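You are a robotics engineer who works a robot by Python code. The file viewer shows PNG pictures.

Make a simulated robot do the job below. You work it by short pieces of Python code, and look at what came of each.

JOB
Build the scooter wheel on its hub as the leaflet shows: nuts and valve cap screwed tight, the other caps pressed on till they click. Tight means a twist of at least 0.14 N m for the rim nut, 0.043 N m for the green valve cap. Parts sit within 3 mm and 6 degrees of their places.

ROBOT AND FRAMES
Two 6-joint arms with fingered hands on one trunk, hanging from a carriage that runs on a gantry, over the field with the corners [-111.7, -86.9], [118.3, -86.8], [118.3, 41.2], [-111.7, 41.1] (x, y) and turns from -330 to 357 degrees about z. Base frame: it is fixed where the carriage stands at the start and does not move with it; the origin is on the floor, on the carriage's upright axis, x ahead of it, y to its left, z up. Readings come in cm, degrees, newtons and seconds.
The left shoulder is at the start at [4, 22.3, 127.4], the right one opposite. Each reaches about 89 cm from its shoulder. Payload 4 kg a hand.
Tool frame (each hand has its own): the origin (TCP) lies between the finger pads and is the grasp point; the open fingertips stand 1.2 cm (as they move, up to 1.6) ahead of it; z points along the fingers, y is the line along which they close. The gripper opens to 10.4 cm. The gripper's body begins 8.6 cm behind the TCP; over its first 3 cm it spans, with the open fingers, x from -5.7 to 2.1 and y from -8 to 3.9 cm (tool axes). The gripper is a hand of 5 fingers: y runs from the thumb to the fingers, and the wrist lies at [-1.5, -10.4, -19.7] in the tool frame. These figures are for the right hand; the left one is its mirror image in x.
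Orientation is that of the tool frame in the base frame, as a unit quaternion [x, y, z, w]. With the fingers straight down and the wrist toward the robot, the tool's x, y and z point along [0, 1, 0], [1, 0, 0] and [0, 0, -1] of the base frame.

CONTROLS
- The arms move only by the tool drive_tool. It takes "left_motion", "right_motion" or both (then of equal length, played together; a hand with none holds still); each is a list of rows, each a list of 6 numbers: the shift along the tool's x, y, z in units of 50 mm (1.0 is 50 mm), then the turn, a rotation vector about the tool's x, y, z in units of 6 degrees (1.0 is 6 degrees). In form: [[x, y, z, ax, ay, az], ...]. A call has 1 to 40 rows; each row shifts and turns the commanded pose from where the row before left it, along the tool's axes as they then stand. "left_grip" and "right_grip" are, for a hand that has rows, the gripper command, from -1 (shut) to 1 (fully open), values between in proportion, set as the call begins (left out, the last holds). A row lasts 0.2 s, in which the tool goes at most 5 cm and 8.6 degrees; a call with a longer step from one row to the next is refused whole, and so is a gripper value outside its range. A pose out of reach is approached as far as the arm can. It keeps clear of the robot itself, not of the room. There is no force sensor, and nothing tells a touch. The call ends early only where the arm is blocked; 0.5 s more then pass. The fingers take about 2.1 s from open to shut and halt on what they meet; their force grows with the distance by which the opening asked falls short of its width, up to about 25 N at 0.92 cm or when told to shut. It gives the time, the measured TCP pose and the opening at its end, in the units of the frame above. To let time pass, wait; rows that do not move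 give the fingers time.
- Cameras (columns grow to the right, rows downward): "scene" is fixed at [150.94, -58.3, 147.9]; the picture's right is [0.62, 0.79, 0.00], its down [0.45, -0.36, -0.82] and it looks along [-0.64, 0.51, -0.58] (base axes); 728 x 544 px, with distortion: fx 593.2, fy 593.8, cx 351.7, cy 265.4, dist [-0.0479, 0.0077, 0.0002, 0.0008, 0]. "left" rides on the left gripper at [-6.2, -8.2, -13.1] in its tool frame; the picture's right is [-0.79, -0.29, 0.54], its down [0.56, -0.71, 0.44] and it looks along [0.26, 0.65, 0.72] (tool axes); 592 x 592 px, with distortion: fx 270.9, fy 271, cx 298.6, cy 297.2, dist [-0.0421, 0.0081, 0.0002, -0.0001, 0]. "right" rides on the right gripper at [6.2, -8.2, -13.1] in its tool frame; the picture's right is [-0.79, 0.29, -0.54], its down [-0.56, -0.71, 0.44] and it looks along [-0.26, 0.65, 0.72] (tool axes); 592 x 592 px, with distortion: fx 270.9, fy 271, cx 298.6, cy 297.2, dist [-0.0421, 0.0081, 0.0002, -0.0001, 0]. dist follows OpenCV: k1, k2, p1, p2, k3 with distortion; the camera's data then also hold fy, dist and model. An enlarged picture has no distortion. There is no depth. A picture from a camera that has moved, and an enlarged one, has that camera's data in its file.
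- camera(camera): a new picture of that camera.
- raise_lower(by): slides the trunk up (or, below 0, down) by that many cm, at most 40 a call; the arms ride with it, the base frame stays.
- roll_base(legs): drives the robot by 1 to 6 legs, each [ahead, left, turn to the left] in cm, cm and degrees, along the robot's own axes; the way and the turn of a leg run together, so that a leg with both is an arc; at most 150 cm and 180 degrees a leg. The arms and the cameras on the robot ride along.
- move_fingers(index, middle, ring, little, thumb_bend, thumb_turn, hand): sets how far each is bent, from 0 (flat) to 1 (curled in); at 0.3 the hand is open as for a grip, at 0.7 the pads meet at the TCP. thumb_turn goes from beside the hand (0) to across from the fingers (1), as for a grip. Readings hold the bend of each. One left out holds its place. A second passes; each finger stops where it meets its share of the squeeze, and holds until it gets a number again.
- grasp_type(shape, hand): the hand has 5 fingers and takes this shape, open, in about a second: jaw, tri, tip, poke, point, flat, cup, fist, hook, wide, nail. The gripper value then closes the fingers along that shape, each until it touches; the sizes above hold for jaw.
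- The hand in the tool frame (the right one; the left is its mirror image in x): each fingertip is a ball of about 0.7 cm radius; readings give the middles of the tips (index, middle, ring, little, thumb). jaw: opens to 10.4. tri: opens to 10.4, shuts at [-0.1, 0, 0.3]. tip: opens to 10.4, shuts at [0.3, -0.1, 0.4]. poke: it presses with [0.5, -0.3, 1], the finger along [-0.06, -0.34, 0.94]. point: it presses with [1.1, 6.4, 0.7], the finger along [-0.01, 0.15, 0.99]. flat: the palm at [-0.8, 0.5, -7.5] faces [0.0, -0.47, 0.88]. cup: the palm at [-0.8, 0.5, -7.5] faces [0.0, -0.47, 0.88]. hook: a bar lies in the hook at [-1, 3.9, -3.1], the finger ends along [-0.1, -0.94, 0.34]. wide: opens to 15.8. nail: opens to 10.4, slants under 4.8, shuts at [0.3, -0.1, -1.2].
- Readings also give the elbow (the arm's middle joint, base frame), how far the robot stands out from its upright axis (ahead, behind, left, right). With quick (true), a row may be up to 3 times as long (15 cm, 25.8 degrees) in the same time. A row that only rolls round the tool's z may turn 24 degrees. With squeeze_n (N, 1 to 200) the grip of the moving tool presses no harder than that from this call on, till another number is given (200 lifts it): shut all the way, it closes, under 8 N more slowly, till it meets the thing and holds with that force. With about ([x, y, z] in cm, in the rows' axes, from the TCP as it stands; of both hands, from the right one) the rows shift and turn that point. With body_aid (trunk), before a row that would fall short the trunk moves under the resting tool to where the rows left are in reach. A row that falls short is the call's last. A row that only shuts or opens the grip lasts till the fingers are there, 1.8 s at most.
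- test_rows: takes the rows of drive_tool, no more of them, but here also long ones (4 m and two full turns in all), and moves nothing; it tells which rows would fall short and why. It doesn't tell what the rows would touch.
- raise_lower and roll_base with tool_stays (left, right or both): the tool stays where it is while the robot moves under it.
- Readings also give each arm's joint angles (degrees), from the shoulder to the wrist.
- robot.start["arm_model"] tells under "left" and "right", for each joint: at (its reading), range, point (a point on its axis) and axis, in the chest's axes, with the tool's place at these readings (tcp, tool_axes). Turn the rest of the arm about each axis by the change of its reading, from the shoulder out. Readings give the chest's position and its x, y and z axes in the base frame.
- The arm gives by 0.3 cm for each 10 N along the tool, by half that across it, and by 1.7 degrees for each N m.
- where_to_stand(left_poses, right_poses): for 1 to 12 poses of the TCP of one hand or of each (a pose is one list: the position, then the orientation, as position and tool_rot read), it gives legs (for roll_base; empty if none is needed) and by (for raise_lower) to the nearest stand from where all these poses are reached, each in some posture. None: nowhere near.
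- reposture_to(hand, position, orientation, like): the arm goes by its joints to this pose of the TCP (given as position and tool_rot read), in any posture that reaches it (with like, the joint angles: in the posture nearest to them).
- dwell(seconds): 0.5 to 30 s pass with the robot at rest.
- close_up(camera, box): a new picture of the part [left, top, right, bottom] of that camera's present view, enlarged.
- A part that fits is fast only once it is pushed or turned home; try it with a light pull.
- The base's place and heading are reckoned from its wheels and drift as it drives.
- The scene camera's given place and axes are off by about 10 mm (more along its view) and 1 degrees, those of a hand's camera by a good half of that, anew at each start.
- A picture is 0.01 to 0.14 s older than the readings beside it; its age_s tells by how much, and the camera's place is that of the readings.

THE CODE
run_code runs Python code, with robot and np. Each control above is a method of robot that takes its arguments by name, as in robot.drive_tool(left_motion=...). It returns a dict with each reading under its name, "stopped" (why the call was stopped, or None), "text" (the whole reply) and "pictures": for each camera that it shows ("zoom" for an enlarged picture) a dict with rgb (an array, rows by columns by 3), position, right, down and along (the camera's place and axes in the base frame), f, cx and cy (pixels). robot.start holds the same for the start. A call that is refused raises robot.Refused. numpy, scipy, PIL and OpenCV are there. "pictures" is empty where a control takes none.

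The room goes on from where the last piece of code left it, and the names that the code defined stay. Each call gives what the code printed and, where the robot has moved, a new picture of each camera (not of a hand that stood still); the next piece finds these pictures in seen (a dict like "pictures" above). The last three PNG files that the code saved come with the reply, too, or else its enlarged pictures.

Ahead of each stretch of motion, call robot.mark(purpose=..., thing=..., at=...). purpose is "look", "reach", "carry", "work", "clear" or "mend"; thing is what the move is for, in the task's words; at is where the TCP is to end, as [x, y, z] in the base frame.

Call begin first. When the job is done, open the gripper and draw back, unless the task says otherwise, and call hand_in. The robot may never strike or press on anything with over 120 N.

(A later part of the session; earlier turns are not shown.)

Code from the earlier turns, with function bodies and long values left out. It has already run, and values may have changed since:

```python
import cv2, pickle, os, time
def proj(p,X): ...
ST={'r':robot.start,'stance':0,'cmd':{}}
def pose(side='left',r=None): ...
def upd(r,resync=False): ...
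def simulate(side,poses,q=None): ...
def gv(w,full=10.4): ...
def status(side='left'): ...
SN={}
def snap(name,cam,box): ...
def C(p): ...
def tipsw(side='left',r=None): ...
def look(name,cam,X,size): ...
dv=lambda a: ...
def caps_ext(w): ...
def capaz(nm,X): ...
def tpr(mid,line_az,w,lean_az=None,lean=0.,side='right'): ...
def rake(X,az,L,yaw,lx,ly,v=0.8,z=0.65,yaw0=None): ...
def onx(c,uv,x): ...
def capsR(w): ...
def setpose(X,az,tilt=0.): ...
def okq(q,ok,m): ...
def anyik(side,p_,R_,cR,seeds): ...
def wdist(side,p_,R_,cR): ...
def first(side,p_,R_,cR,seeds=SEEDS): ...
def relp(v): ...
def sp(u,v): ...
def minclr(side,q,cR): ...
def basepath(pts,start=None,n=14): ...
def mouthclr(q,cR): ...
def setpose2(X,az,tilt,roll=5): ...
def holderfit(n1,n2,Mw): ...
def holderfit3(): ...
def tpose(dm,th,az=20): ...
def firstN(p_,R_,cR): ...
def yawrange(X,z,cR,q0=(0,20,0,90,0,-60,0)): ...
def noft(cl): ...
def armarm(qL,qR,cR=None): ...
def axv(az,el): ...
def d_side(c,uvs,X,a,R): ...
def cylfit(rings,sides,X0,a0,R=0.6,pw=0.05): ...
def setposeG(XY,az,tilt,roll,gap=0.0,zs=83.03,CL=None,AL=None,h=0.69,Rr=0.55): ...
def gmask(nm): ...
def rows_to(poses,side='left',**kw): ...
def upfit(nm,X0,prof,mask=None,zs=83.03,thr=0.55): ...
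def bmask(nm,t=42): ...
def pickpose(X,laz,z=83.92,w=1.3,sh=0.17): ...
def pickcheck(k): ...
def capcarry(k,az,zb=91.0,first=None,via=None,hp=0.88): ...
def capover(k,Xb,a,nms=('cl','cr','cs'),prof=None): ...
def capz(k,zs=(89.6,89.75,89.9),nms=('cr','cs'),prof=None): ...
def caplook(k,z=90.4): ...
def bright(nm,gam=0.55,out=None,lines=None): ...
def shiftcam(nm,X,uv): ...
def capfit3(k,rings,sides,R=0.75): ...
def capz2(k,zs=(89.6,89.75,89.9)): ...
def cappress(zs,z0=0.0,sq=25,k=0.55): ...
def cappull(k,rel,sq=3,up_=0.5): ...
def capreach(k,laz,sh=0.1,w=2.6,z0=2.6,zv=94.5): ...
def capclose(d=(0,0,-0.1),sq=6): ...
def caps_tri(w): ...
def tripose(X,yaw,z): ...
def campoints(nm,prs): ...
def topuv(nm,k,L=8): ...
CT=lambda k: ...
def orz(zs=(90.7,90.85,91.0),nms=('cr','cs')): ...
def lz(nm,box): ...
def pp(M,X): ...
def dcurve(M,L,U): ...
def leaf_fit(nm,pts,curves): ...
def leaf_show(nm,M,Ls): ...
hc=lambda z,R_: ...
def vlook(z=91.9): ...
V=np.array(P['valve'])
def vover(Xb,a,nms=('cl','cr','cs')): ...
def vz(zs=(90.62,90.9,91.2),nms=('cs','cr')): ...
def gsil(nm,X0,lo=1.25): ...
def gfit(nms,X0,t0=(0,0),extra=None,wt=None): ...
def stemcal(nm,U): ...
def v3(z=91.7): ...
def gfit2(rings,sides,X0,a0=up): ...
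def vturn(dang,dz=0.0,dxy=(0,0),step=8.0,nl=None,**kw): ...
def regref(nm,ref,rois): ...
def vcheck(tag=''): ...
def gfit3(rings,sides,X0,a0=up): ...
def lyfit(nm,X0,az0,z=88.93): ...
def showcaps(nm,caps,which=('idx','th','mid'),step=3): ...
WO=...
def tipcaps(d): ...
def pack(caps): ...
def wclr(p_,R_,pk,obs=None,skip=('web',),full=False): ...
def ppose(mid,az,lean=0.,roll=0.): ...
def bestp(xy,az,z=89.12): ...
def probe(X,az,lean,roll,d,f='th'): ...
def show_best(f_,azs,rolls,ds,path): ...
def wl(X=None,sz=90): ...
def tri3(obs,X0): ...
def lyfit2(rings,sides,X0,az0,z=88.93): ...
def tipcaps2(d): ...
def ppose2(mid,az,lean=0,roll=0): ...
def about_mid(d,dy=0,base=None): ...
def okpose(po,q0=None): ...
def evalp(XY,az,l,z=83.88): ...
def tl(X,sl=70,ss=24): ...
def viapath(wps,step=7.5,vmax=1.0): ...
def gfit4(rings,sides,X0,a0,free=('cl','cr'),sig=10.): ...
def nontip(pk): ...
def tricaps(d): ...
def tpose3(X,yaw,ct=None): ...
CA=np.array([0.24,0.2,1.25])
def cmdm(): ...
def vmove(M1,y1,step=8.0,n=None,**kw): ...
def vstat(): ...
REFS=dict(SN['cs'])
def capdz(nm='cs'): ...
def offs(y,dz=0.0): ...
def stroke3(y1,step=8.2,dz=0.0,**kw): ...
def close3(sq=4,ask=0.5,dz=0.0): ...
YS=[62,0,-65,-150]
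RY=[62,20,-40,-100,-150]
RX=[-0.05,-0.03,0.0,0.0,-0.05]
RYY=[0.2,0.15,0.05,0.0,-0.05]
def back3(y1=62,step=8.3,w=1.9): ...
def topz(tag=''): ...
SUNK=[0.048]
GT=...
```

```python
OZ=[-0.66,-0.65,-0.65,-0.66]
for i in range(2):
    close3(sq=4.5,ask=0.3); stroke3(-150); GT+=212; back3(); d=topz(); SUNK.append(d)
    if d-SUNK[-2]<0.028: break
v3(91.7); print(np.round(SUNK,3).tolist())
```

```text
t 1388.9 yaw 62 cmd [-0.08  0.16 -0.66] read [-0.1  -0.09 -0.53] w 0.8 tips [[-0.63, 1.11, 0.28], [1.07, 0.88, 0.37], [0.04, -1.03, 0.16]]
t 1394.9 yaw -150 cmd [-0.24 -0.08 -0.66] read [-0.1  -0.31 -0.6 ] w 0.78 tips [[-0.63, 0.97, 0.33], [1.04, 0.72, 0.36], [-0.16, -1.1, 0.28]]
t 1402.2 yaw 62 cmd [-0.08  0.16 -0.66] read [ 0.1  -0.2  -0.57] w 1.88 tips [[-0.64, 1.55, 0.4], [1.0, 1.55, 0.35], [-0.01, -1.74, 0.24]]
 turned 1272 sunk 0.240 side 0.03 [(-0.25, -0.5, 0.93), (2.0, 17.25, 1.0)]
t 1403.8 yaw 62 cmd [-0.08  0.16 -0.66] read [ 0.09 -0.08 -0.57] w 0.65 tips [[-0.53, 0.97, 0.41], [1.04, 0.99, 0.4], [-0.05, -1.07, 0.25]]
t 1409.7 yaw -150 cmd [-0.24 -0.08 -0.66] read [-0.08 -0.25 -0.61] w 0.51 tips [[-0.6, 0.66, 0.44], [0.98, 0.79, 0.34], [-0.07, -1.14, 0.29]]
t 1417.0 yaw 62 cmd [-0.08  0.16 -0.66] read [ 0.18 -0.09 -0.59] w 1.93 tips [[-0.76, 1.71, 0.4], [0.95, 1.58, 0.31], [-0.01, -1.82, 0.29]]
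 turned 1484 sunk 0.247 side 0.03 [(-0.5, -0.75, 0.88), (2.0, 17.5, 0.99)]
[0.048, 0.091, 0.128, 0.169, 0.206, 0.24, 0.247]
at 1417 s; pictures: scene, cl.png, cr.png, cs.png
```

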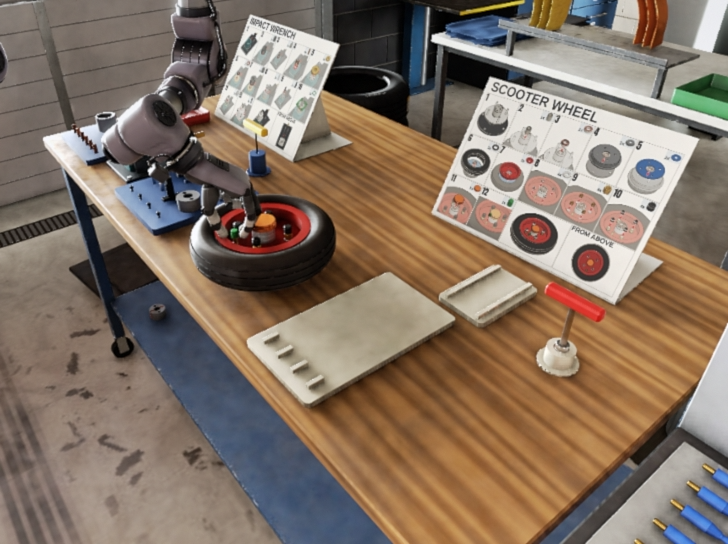

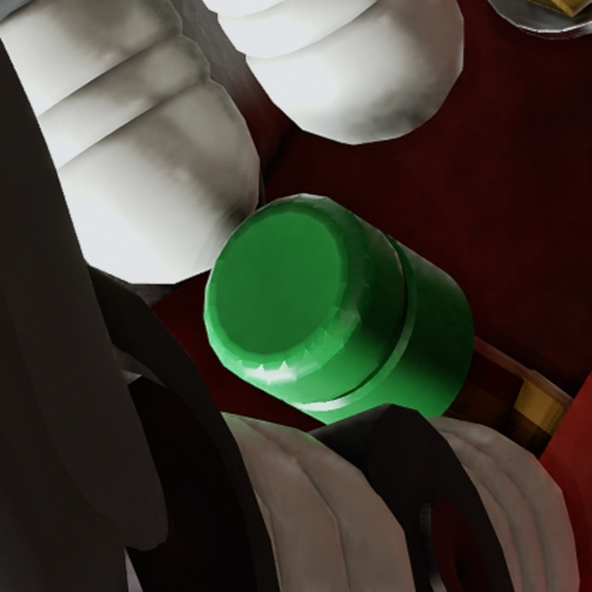

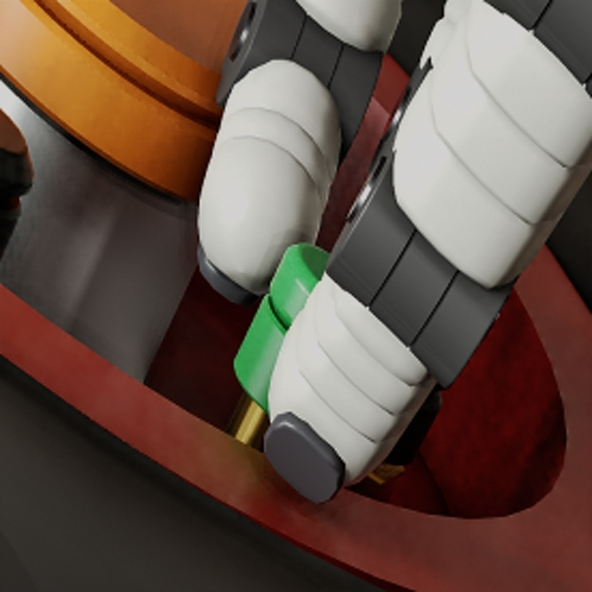

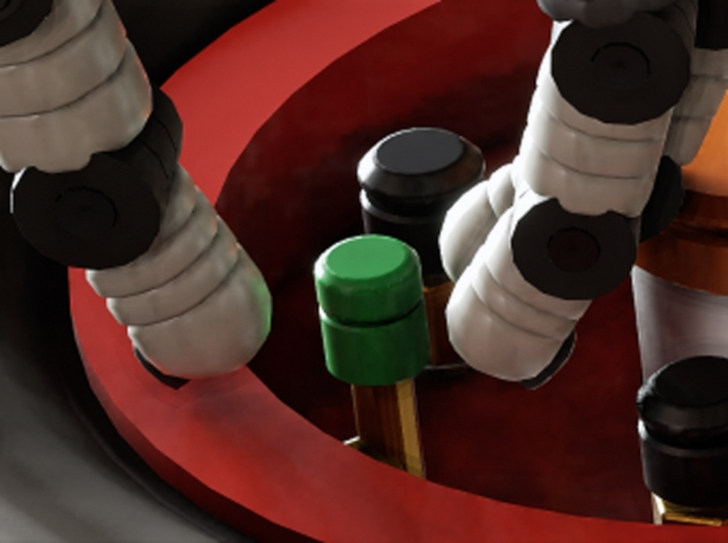

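```python
OX=[-0.1,-0.04,-0.14,-0.24]; OY=[0.17,0.13,0.07,-0.04]; OZ=[-0.65,-0.65,-0.65,-0.66]
close3(sq=20,ask=0.0); snap('tA','left',[262,300,342,380]); look('sA','scene',np.r_[V[:2],91.7],22)
stroke3(10,step=8.4); GT+=52; status(); snap('tB','left',[262,300,342,380]); look('rB','right',np.r_[V[:2],91.7],24)
```

```text
t 1419.1 yaw 62 cmd [-0.1   0.17 -0.65] read [-0.13 -0.62 -0.37] w 0.13 tips [[-0.59, 0.28, 0.24], [1.02, 0.04, 0.04], [0.01, 0.19, -0.1]]
t 1421.2 yaw 10 cmd [-0.05  0.14 -0.65] read [-0.32 -0.53 -0.42] w 0.09 tips [[-0.59, 0.28, 0.24], [1.07, -0.28, -0.25], [0.01, 0.19, -0.1]]
left t 1421.2 pos [ 67.32 -19.69  92.29] yaw 10.1 dev [-0.27 -0.67  0.23] rot dev [-0.28  0.38  0.07] w 0.09 q [-24.  -1.   0. 109. -35. -68.  68.] chest z 146.97
at 1421 s; pictures: scene, left, sA.png, tB.png, rB.png
```

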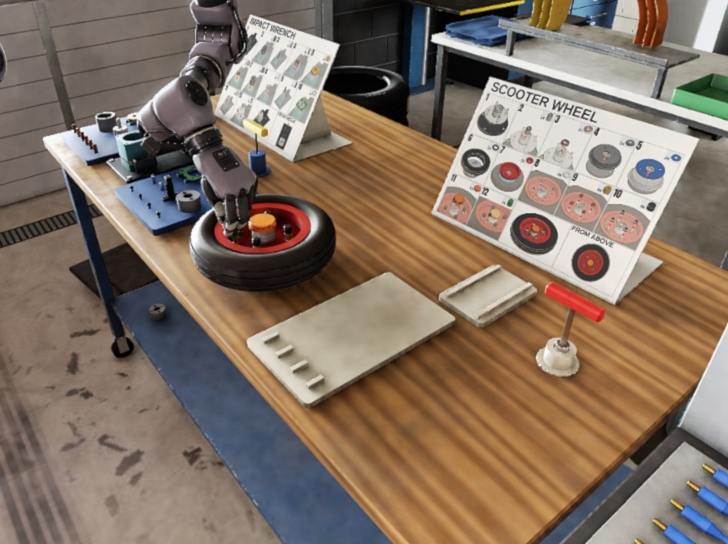

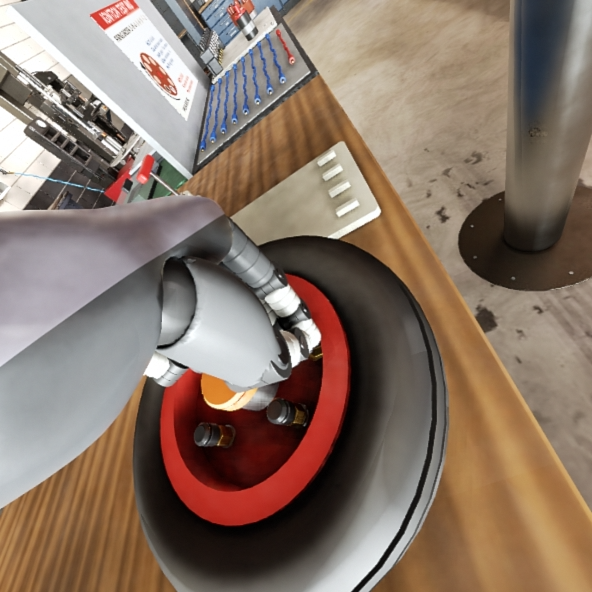

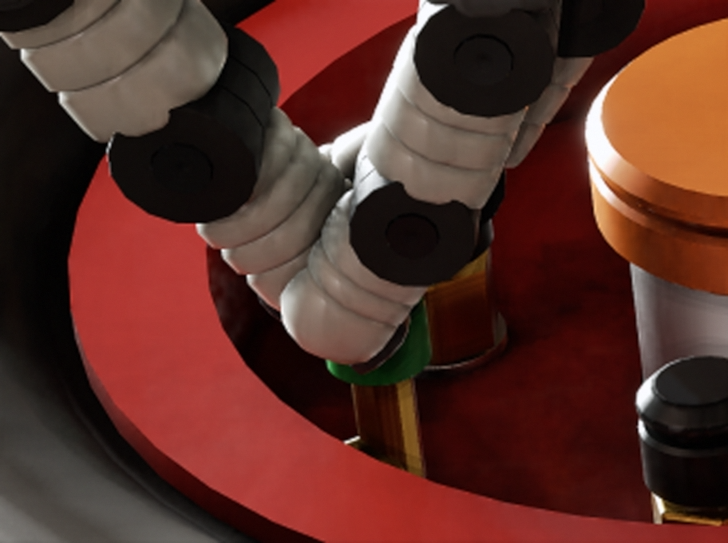

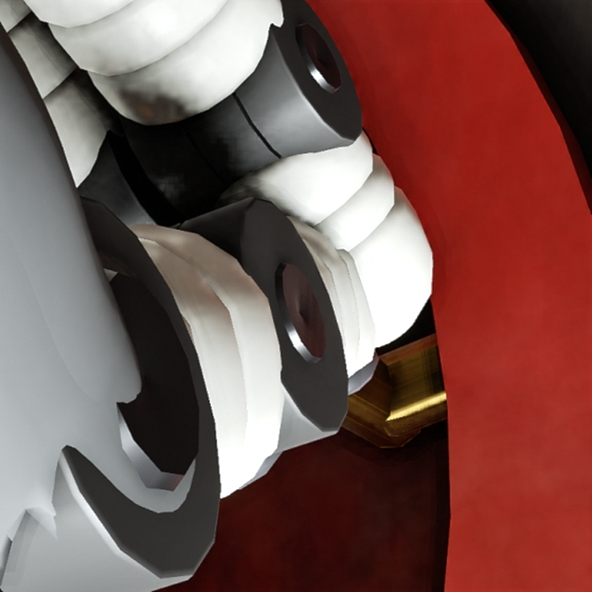

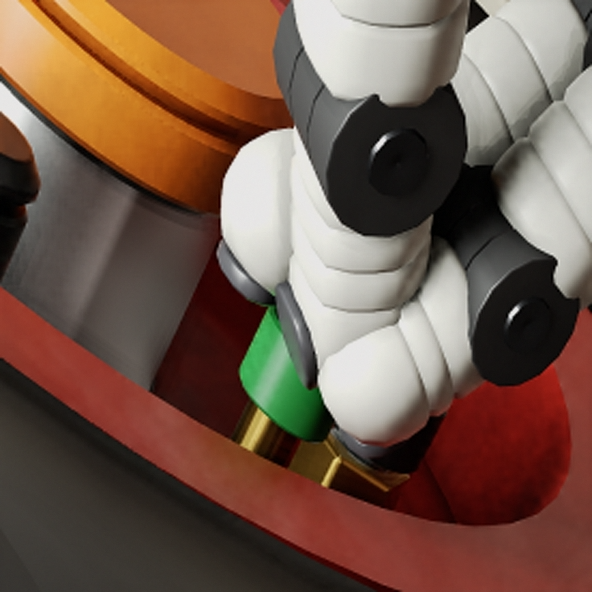

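```python
robot.mark(purpose='mend',thing='green valve cap',at=[67.6,-19.0,92.0])
r=robot.drive_tool(left_motion=[[0]*6],left_grip=gv(1.7),squeeze_n=20); upd(r); vstat(); status(); v3(91.5)
def tricaps2(e):
    """three fingers with nails; e: how far each side stands off from the closed grip on the cap"""
    out=[c for c in caps_ext(1.2) if c[0] not in ('idx','th','mid')]
    F={'idx':[((-0.62,0.95+e,0.56),0.67),((-0.75,2.1+0.65*e,-1.0),0.82),((-0.9,2.9+0.55*e,-3.45),1.0),((-1.2,3,-7.9),1.1)],
       'mid':[((1.02,0.95+e,0.56),0.67),((1.02,2.1+0.65*e,-1.0),0.82),((1.05,3.0+0.55*e,-3.45),1.0),((1.1,2.8,-7.6),1.1)],
       'th':[((0.0,-1.0-e,0.46),0.76),((0,-2.1-0.85*e,-1.5),0.92),((0,-3.5-0.45*e,-4.9),1.3),((0,-4.5,-8.9),1.4)]}
    for nm,f in F.items():
        for (a_,ra),(b_,rb) in zip(f,f[1:]):
            for t in np.linspace(0,1,7): out.append((nm,np.array(a_)*(1-t)+np.array(b_)*t,ra*(1-t)+rb*t))
        t0=np.array(f[0][0]); s=-1 if nm=='th' else 1
        for dy,dz in (((0.36,0.7),(0.55,0.42),(0.73,0.12)) if nm=='th' else ((0.08,0.72),(0.35,0.52),(0.62,0.3))):
            for dx in (-0.3,0,0.3): out.append((nm+'nail',t0+[dx,s*dy,dz],0.12))
    return out
WO3={k:v for k,v in WO.items() if k not in ('web','valve')}
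for mz in (-0.8,-0.95,-1.1,-1.25):
    print('mz',mz,'tips read z %.2f'%(91.46+mz+0.87))
    for e in (0,0.4):
        PT=pack(tricaps2(e)); print('  ',e,' '.join('%d:%.2f'%(yaw,wclr(*tpose3(V+[0,0,mz],yaw,CA),PT,WO3)) for yaw in range(60,-41,-10)),'|',' '.join('%d:%.2f'%(yaw,wclr(*tpose3(V+[0,0,mz],yaw,CA),PT,WO3)) for yaw in (-150,-160,-170)))
```

```text
t 1422.5 yaw 10 cmd [-0.05  0.14 -0.65] read [-0.69 -0.49 -0.65] w 1.66 tips [[-0.7, 1.65, 0.39], [0.99, 0.17, -0.38], [-0.02, -1.68, 0.33]]
left t 1422.5 pos [ 66.96 -19.65  92.06] yaw 10.2 dev [-0.63 -0.63  0.  ] rot dev [-0.29  0.54  0.23] w 1.66 q [-24.  -2.   0. 109. -35. -68.  68.] chest z 147.12
mz -0.8 tips read z 91.53
   0 60:-0.11 50:-0.11 40:-0.11 30:-0.08 20:0.08 10:0.16 0:0.03 -10:-0.07 -20:-0.14 -30:-0.18 -40:-0.18 | -150:-0.11 -160:-0.07 -170:-0.01
   0.4 60:-0.11 50:-0.11 40:-0.11 30:-0.11 20:-0.11 10:0.12 0:-0.03 -10:-0.19 -20:-0.23 -30:-0.23 -40:-0.23 | -150:-0.23 -160:-0.23 -170:-0.11
mz -0.95 tips read z 91.38
   0 60:-0.26 50:-0.26 40:-0.23 30:-0.09 20:0.06 10:0.08 0:-0.01 -10:-0.15 -20:-0.18 -30:-0.18 -40:-0.18 | -150:-0.18 -160:-0.18 -170:-0.07
   0.4 60:-0.26 50:-0.26 40:-0.26 30:-0.26 20:-0.14 10:0.08 0:-0.08 -10:-0.19 -20:-0.31 -30:-0.38 -40:-0.38 | -150:-0.33 -160:-0.24 -170:-0.18
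mz -1.1 tips read z 91.23
   0 60:-0.39 50:-0.33 40:-0.23 30:-0.13 20:-0.02 10:-0.00 0:-0.11 -10:-0.19 -20:-0.25 -30:-0.32 -40:-0.33 | -150:-0.26 -160:-0.19 -170:-0.13
   0.4 60:-0.41 50:-0.41 40:-0.41 30:-0.35 20:-0.16 10:-0.00 0:-0.16 -10:-0.28 -20:-0.33 -30:-0.40 -40:-0.44 | -150:-0.34 -160:-0.33 -170:-0.22
mz -1.25 tips read z 91.08
   0 60:-0.43 50:-0.38 40:-0.31 30:-0.21 20:-0.07 10:-0.06 0:-0.18 -10:-0.27 -20:-0.34 -30:-0.38 -40:-0.39 | -150:-0.32 -160:-0.27 -170:-0.20
   0.4 60:-0.56 50:-0.56 40:-0.52 30:-0.40 20:-0.25 10:-0.06 0:-0.23 -10:-0.37 -20:-0.47 -30:-0.51 -40:-0.51 | -150:-0.48 -160:-0.42 -170:-0.31
at 1422 s; pictures: scene, left, cl.png, cr.png, cs.png
```

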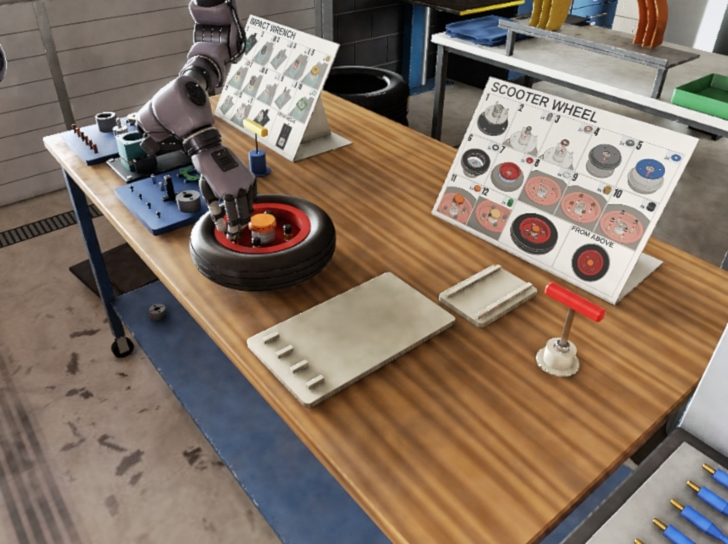

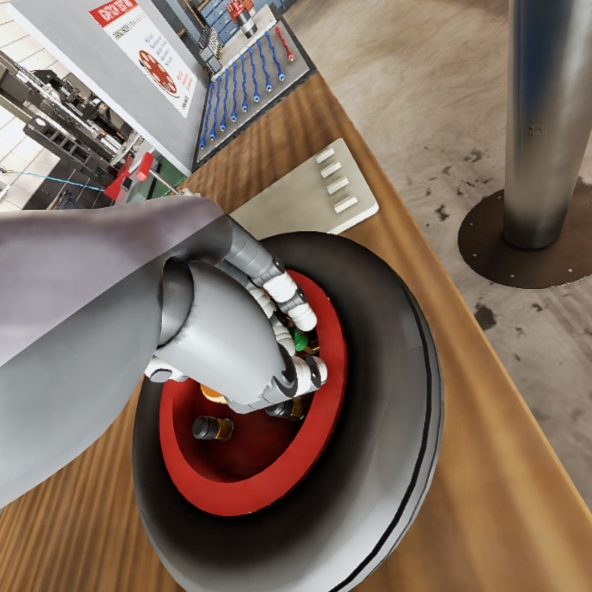

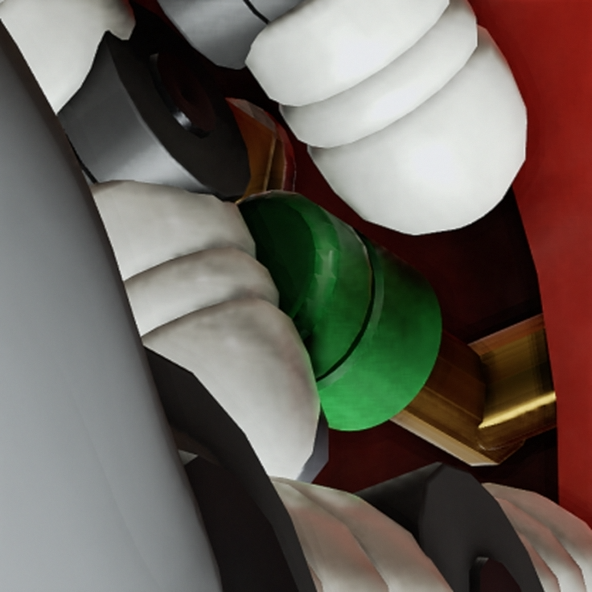

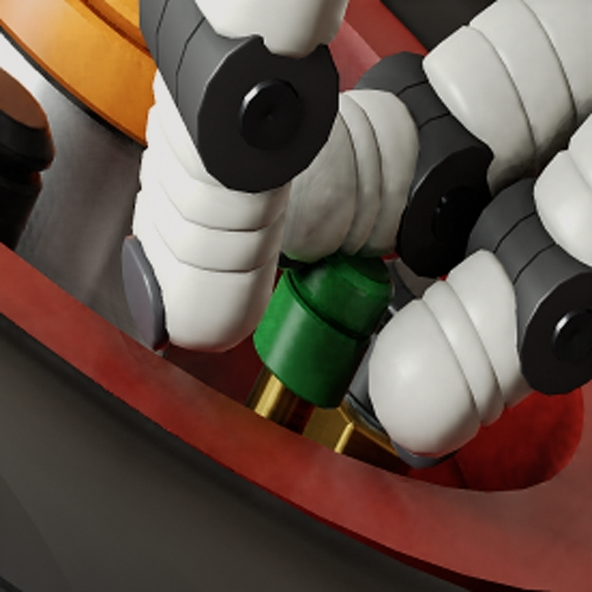

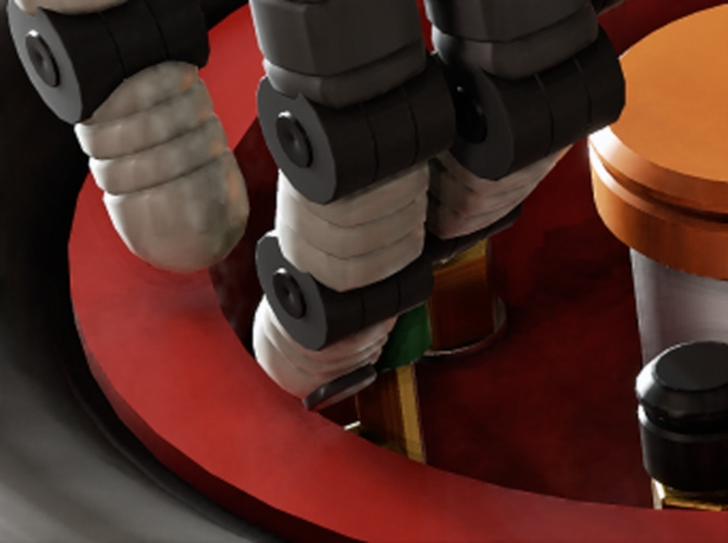

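```python
c_=ST['cmd']['left']
rows_to([(c_[0]+np.array(d),c_[1]) for d in ([-0.35,-0.35,0.2],[-0.5,-0.5,0.6],[-0.45,-0.45,1.1],[-0.2,-0.2,1.45],[0,0,1.5])]); vstat(); status(); v3(91.7); topz()
```

```text
t 1423.8 yaw 10 cmd [-0.05  0.14  0.85] read [-1.53 -0.79 -0.04] w 1.59 tips [[-0.7, 1.65, 0.39], [1.05, 0.91, 0.22], [-0.02, -1.68, 0.33]]
left t 1423.8 pos [ 66.14 -19.94  92.68] yaw 10.3 dev [-1.45 -0.92 -0.88] rot dev [-0.48  1.75  0.3 ] w 1.59 q [-25.  -2.   0. 111. -34. -70.  66.] chest z 147.06
 turned 1536 sunk 0.240 side 0.03 [(0.25, 0.25, 0.97), (2.5, 18.0, 0.19)]
at 1424 s; pictures: scene, right, left, cl.png, cr.png, cs.png
```

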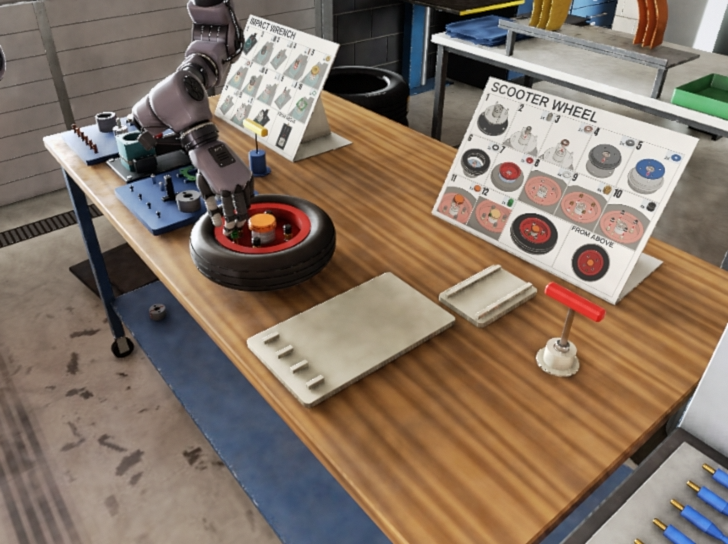

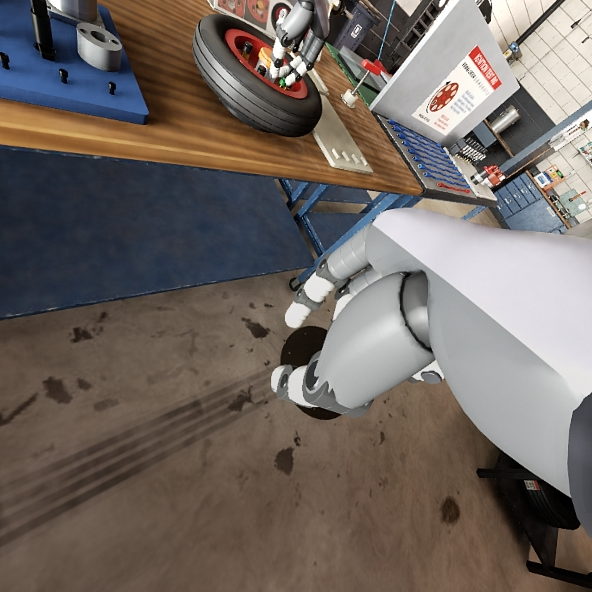

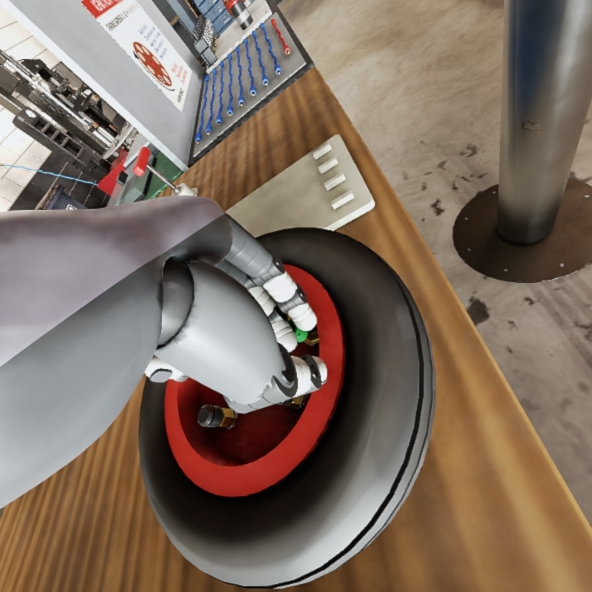

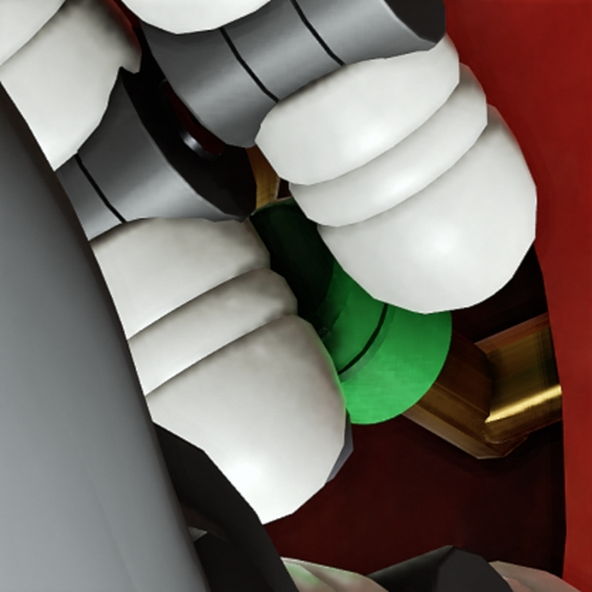

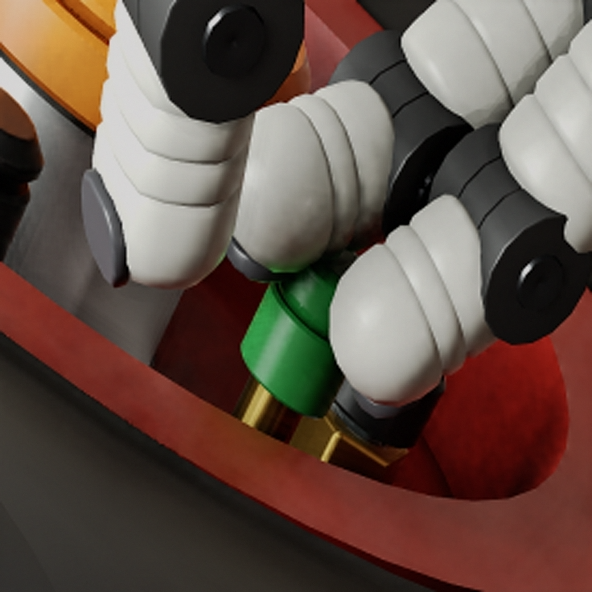

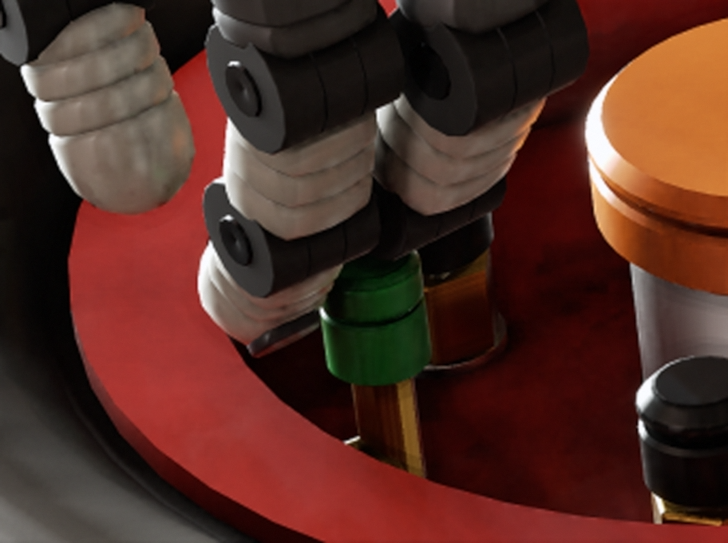

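```python
print(ST.keys())
try:
    vstat()
except Exception as e:
    print(e)
```

```text
dict_keys(['r', 'stance', 'cmd', 'yaw', 'rest'])
t 1423.8 yaw 10 cmd [-0.05  0.14  0.85] read [-1.53 -0.79 -0.04] w 1.59 tips [[-0.7, 1.65, 0.39], [1.05, 0.91, 0.22], [-0.02, -1.68, 0.33]]
at 1424 s; pictures: none, as the robot has not moved
```

```python
r=ST['r']
print({k:r[k] for k in r if k.startswith('left') })
p_,R_=pose('left'); print(p_,R_)
print(np.array(tipsw('left')).round(2), V)
print((np.array(tipsw('left'))-V).round(2))
v3()
```

```text
{'left_position': [66.14, -19.94, 92.68], 'left_tool_rot': [0.641, 0.768, -0.013, -0.009], 'left_grip_width': 1.59, 'left_shape': 'tri', 'left_bend': [0.64, 0.7, 0.95, 0.96, 0.63, 1.0], 'left_fingertips': [[-0.7, 1.65, 0.39], [1.05, 0.91, 0.22], [2.51, -0.72, -5.52], [4.19, -0.93, -6.17], [-0.02, -1.68, 0.33]], 'left_joint angles': [-24.8, -2.0, 0.0, 111.3, -33.9, -69.7, 66.2], 'left_elbow': [32.7, -0.41, 114.22], "left joints allow a turn about the tool's z of": [190.0, -70.0]}
[ 66.14 -19.94  92.68] [[-0.18  0.98 -0.03]
 [ 0.98  0.18 -0.01]
 [-0.   -0.03 -1.  ]]
[[ 67.88 -20.34  92.24]
 [ 66.84 -18.75  92.43]
 [ 65.15 -17.55  98.21]
 [ 64.66 -15.93  98.86]
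 [ 64.48 -20.26  92.4 ]] [ 67.79 -18.89  91.46]
[[ 0.09 -1.45  0.78]
 [-0.95  0.14  0.97]
 [-2.64  1.34  6.75]
 [-3.13  2.96  7.4 ]
 [-3.31 -1.37  0.94]]
at 1424 s; pictures: cl.png, cr.png, cs.png
```

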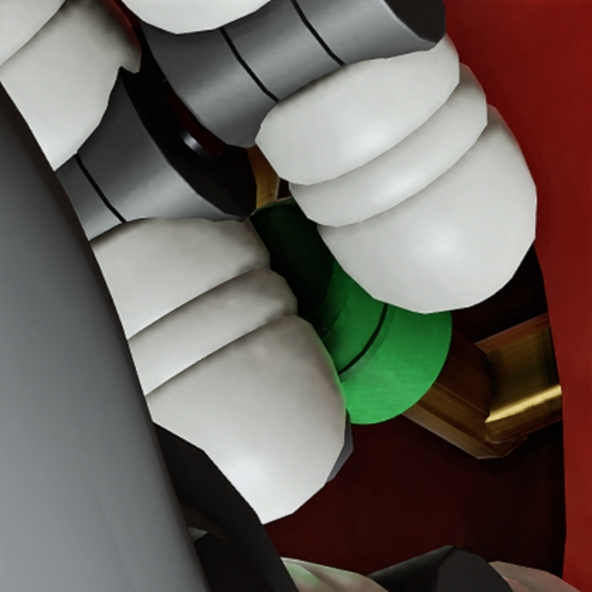

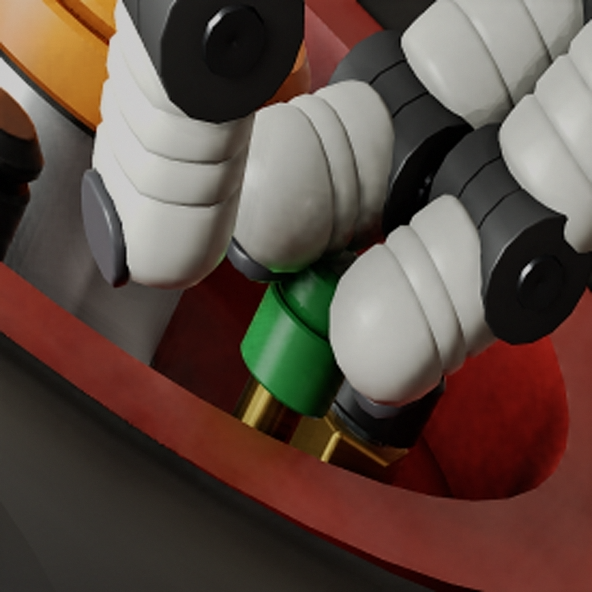

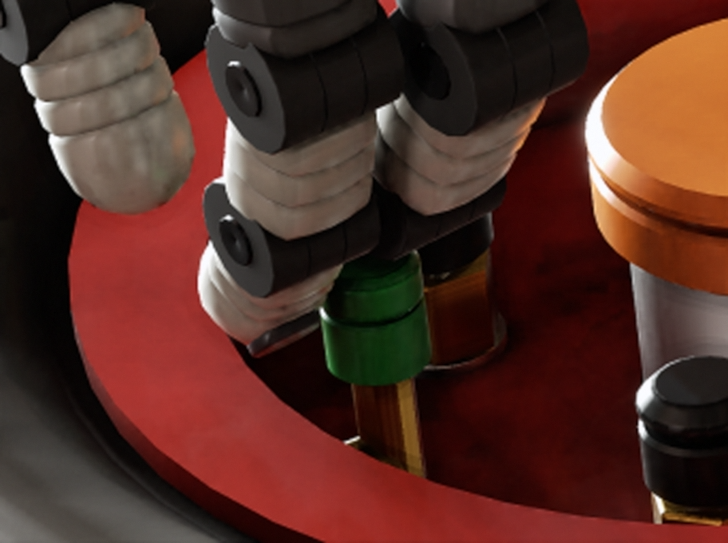

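```python
print(WO3)
p_,R_=pose('left')
pk=pack(tricaps2(0.7))
for d in [(0,0,0),(-0.3,0,0),(-0.5,0,0),(-0.5,0.2,0),(-0.5,0,0.5),(-0.5,0,1.5)]:
    print(d,wclr(p_+np.array(d),R_,pk,WO3,full=True))
status()
print(YS,OX,OY,OZ)
```

```text
{'boss': ('c', array([ 67.79, -13.25]), 2.05, 82, 91.0), 'orange': ('c', array([ 67.79, -13.25]), 2.4, 90.8, 92.1), 'rlip': ('t', array([ 67.79, -13.25]), 7.8, 89.45, 0.8, 1.29, 0.02), 'tyre': ('t', array([ 67.79, -13.25]), 10.45, 87.9, 2.75, 3.3, 2.0), 'valveh': ('b', (67.45, -20.4, 89.0), (68.15, -18.6, 89.8)), 'nuta': ('c', array([ 64.56, -16.47]), 0.76, 88.3, 91.07), 'nutd': ('c', array([ 71.01, -16.5 ]), 0.76, 88.3, 91.07), 'nutb': ('c', array([ 64.56, -10.01]), 0.76, 88.3, 91.07), 'nutc': ('c', array([ 71.03, -10.01]), 0.76, 88.3, 91.07)}
(0, 0, 0) [(0.49, 'rlip', 'idxnail'), (0.69, 'tyre', 'thnail'), (1.42, 'valveh', 'midnail'), (2.26, 'orange', 'mid')]
(-0.3, 0, 0) [(0.49, 'rlip', 'idxnail'), (0.62, 'tyre', 'thnail'), (1.43, 'valveh', 'midnail'), (2.21, 'nuta', 'mid')]
(-0.5, 0, 0) [(0.49, 'rlip', 'idxnail'), (0.57, 'tyre', 'thnail'), (1.43, 'valveh', 'idxnail'), (2.07, 'nuta', 'mid')]
(-0.5, 0.2, 0) [(0.49, 'rlip', 'idxnail'), (0.66, 'tyre', 'thnail'), (1.43, 'valveh', 'idxnail'), (1.95, 'nuta', 'mid')]
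(-0.5, 0, 0.5) [(0.99, 'rlip', 'idxnail'), (1.02, 'tyre', 'thnail'), (1.93, 'valveh', 'idxnail'), (2.29, 'nuta', 'mid')]
(-0.5, 0, 1.5) [(1.96, 'tyre', 'thnail'), (1.99, 'rlip', 'idxnail'), (2.7, 'orange', 'midnail'), (2.83, 'nuta', 'midnail')]
left t 1423.8 pos [ 66.14 -19.94  92.68] yaw 10.3 dev [-1.45 -0.92 -0.88] rot dev [-0.48  1.75  0.3 ] w 1.59 q [-25.  -2.   0. 111. -34. -70.  66.] chest z 147.06
[62, 0, -65, -150] [-0.1, -0.04, -0.14, -0.24] [0.17, 0.13, 0.07, -0.04] [-0.65, -0.65, -0.65, -0.66]
at 1424 s; pictures: none, as the robot has not moved
```

```python
robot.mark(purpose='mend',thing='finger caught on the green valve cap',at=[66.0,-19.9,92.7])
vmove(V+[-1.75,-0.79,-0.1],10,n=3)
status(); print(ST['r']['left_bend'])
v3()
```

```text
t 1424.7 yaw 10 cmd [-1.75 -0.79 -0.1 ] read [-2.18 -0.89  0.03] w 1.8 tips [[-0.7, 1.65, 0.39], [0.97, 1.59, 0.37], [-0.02, -1.68, 0.33]]
left t 1424.7 pos [ 65.47 -20.06  92.74] yaw 10.4 dev [-0.41 -0.11  0.13] rot dev [0.37 0.44 0.39] w 1.8 q [-25.  -6.   0. 110. -38. -68.  66.] chest z 146.88
[0.64, 0.63, 0.95, 0.96, 0.63, 1.0]
at 1425 s; pictures: scene, right, left, cl.png, cr.png, cs.png
```

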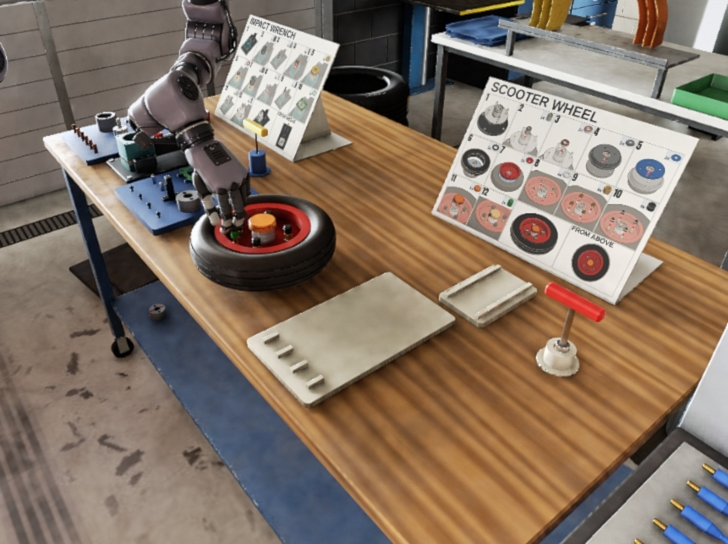

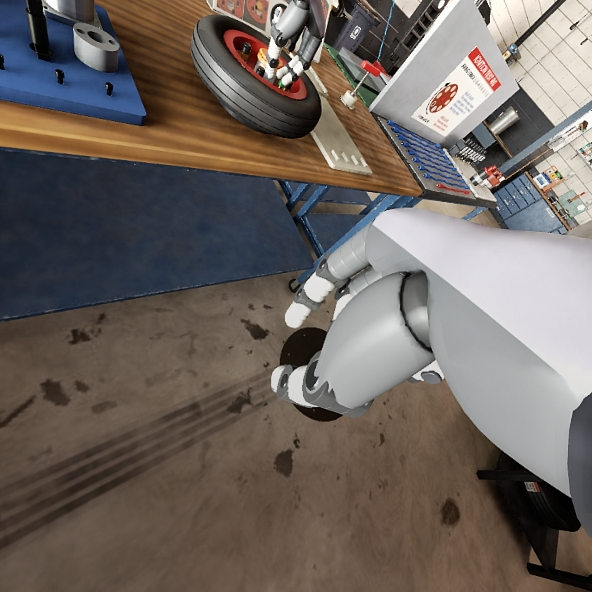

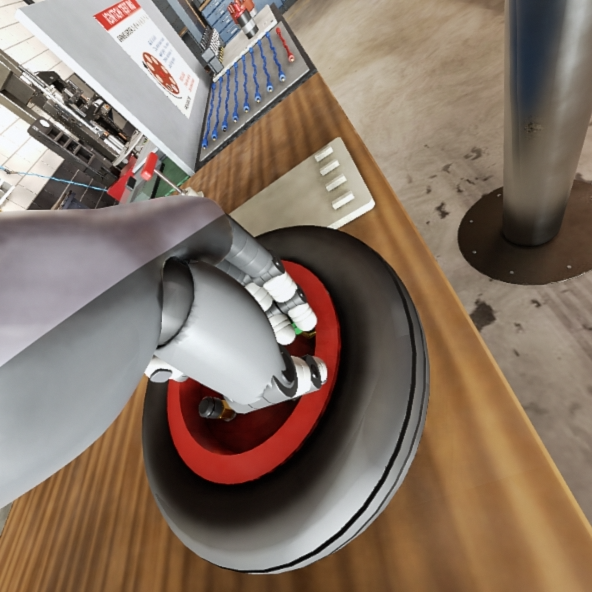

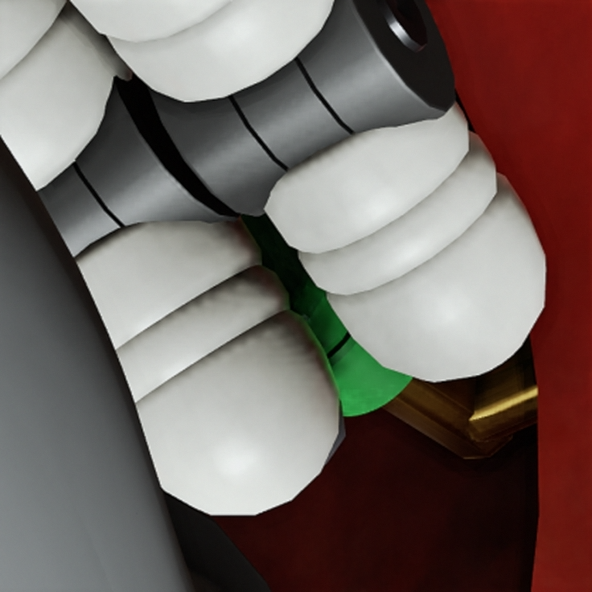

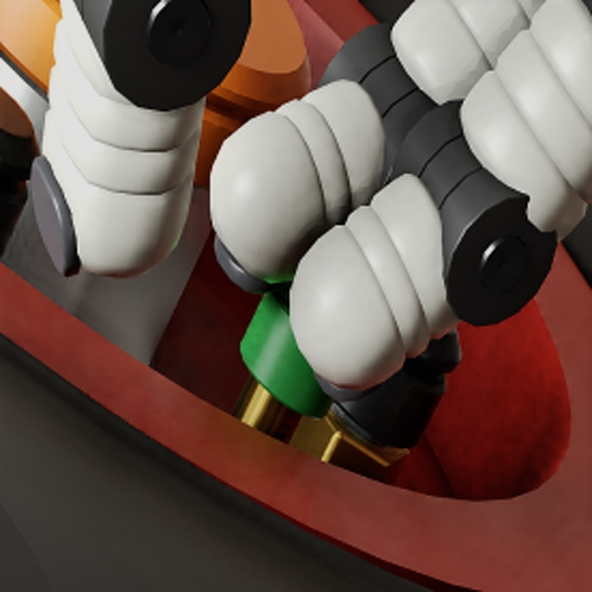

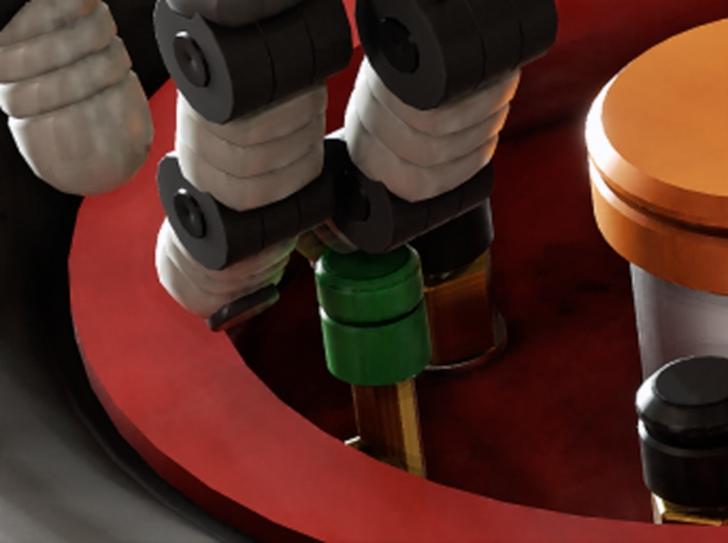

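```python
robot.mark(purpose='mend',thing='finger caught on the green valve cap',at=[65.5,-20.0,94.2])
M0,_=cmdm()
ps=[tpose3(V+d,10,CA) for d in ([-2.2,-0.85,0.2],[-2.3,-0.85,0.8],[-2.2,-0.8,1.4])]
rows_to(ps); vstat(); status()
v3(); topz()
```

```text
t 1425.8 yaw 10 cmd [-2.2 -0.8  1.4] read [-1.99 -1.18  1.55] w 2.41 tips [[-0.7, 1.65, 0.39], [1.0, 3.99, 0.86], [-0.02, -1.68, 0.33]]
left t 1425.8 pos [ 65.65 -20.34  94.26] yaw 10.0 dev [ 0.22 -0.38  0.15] rot dev [ 0.06  0.25 -0.02] w 2.41 q [-26.  -6.   0. 113. -38. -69.  64.] chest z 146.98
 turned 1536 sunk 0.223 side 0.03 [(0.25, 0.5, 0.96), (2.75, 17.0, 0.96)]
at 1426 s; pictures: scene, left, cl.png, cr.png, cs.png
```

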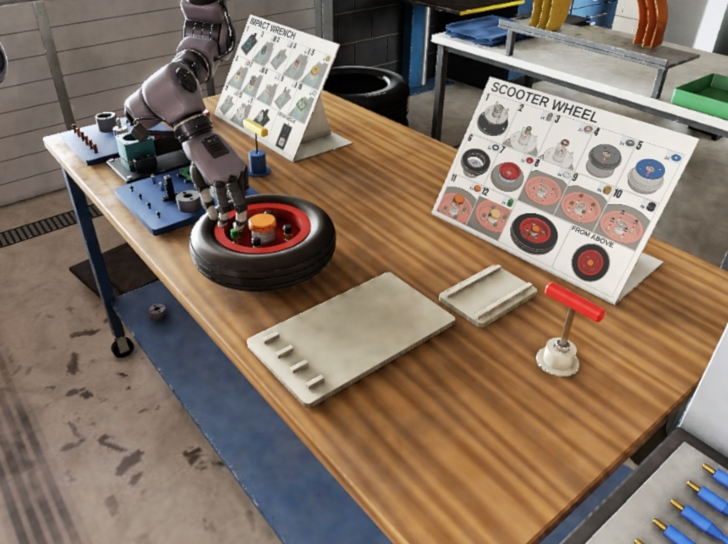

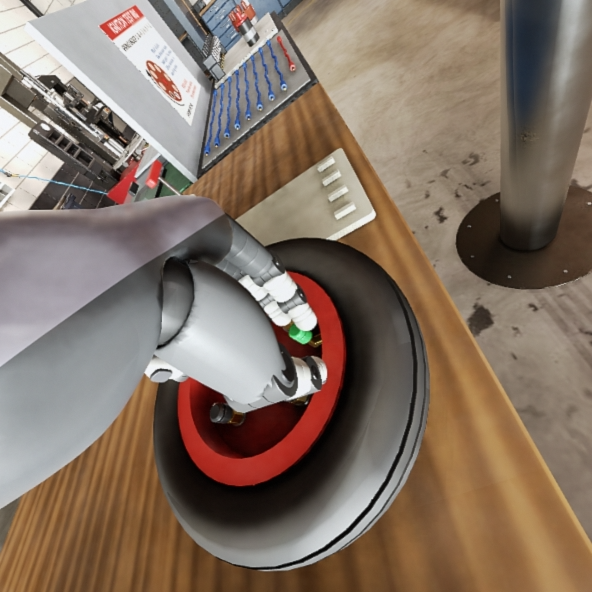

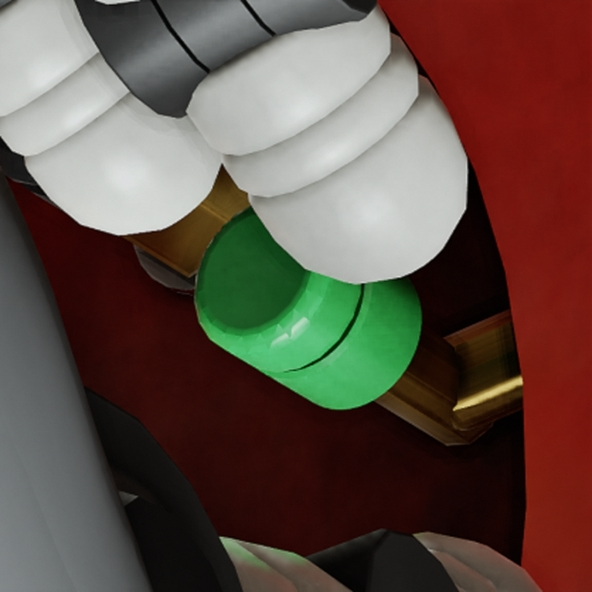

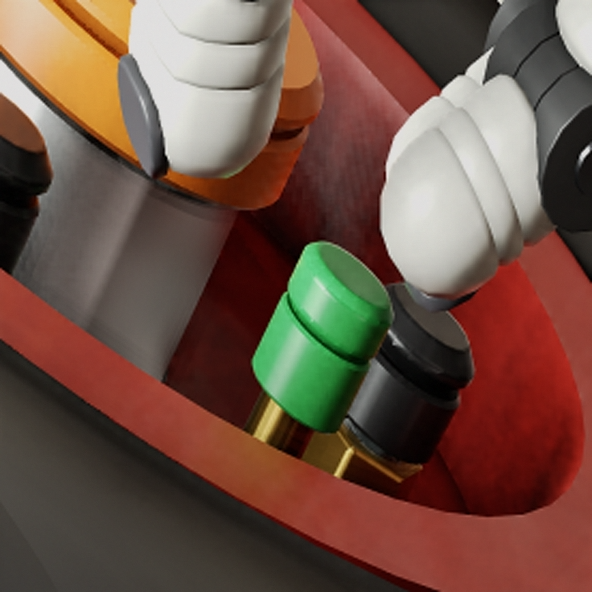

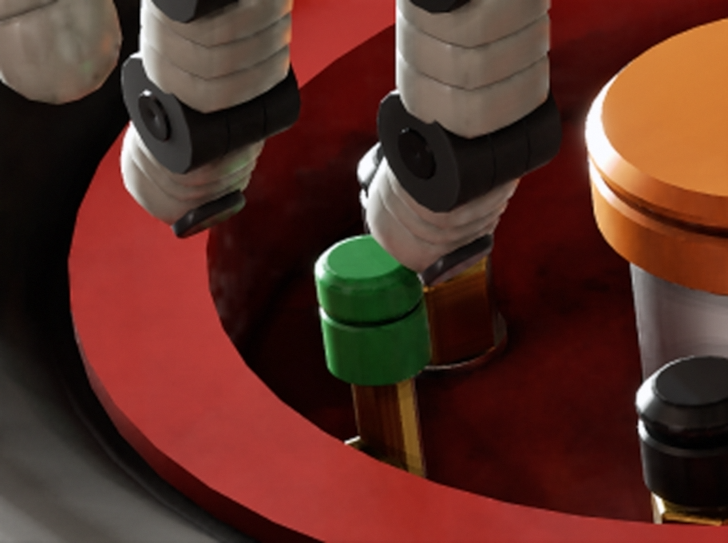

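```python
r=robot.camera(camera='left'); print(r['text'][:1200]); 
v3(92.3); topz()
```

```text
taken
 turned 1536 sunk 0.223 side 0.03 [(0.25, 0.5, 0.96), (2.75, 17.0, 0.96)]
at 1426 s; pictures: cl.png, cr.png, cs.png
```

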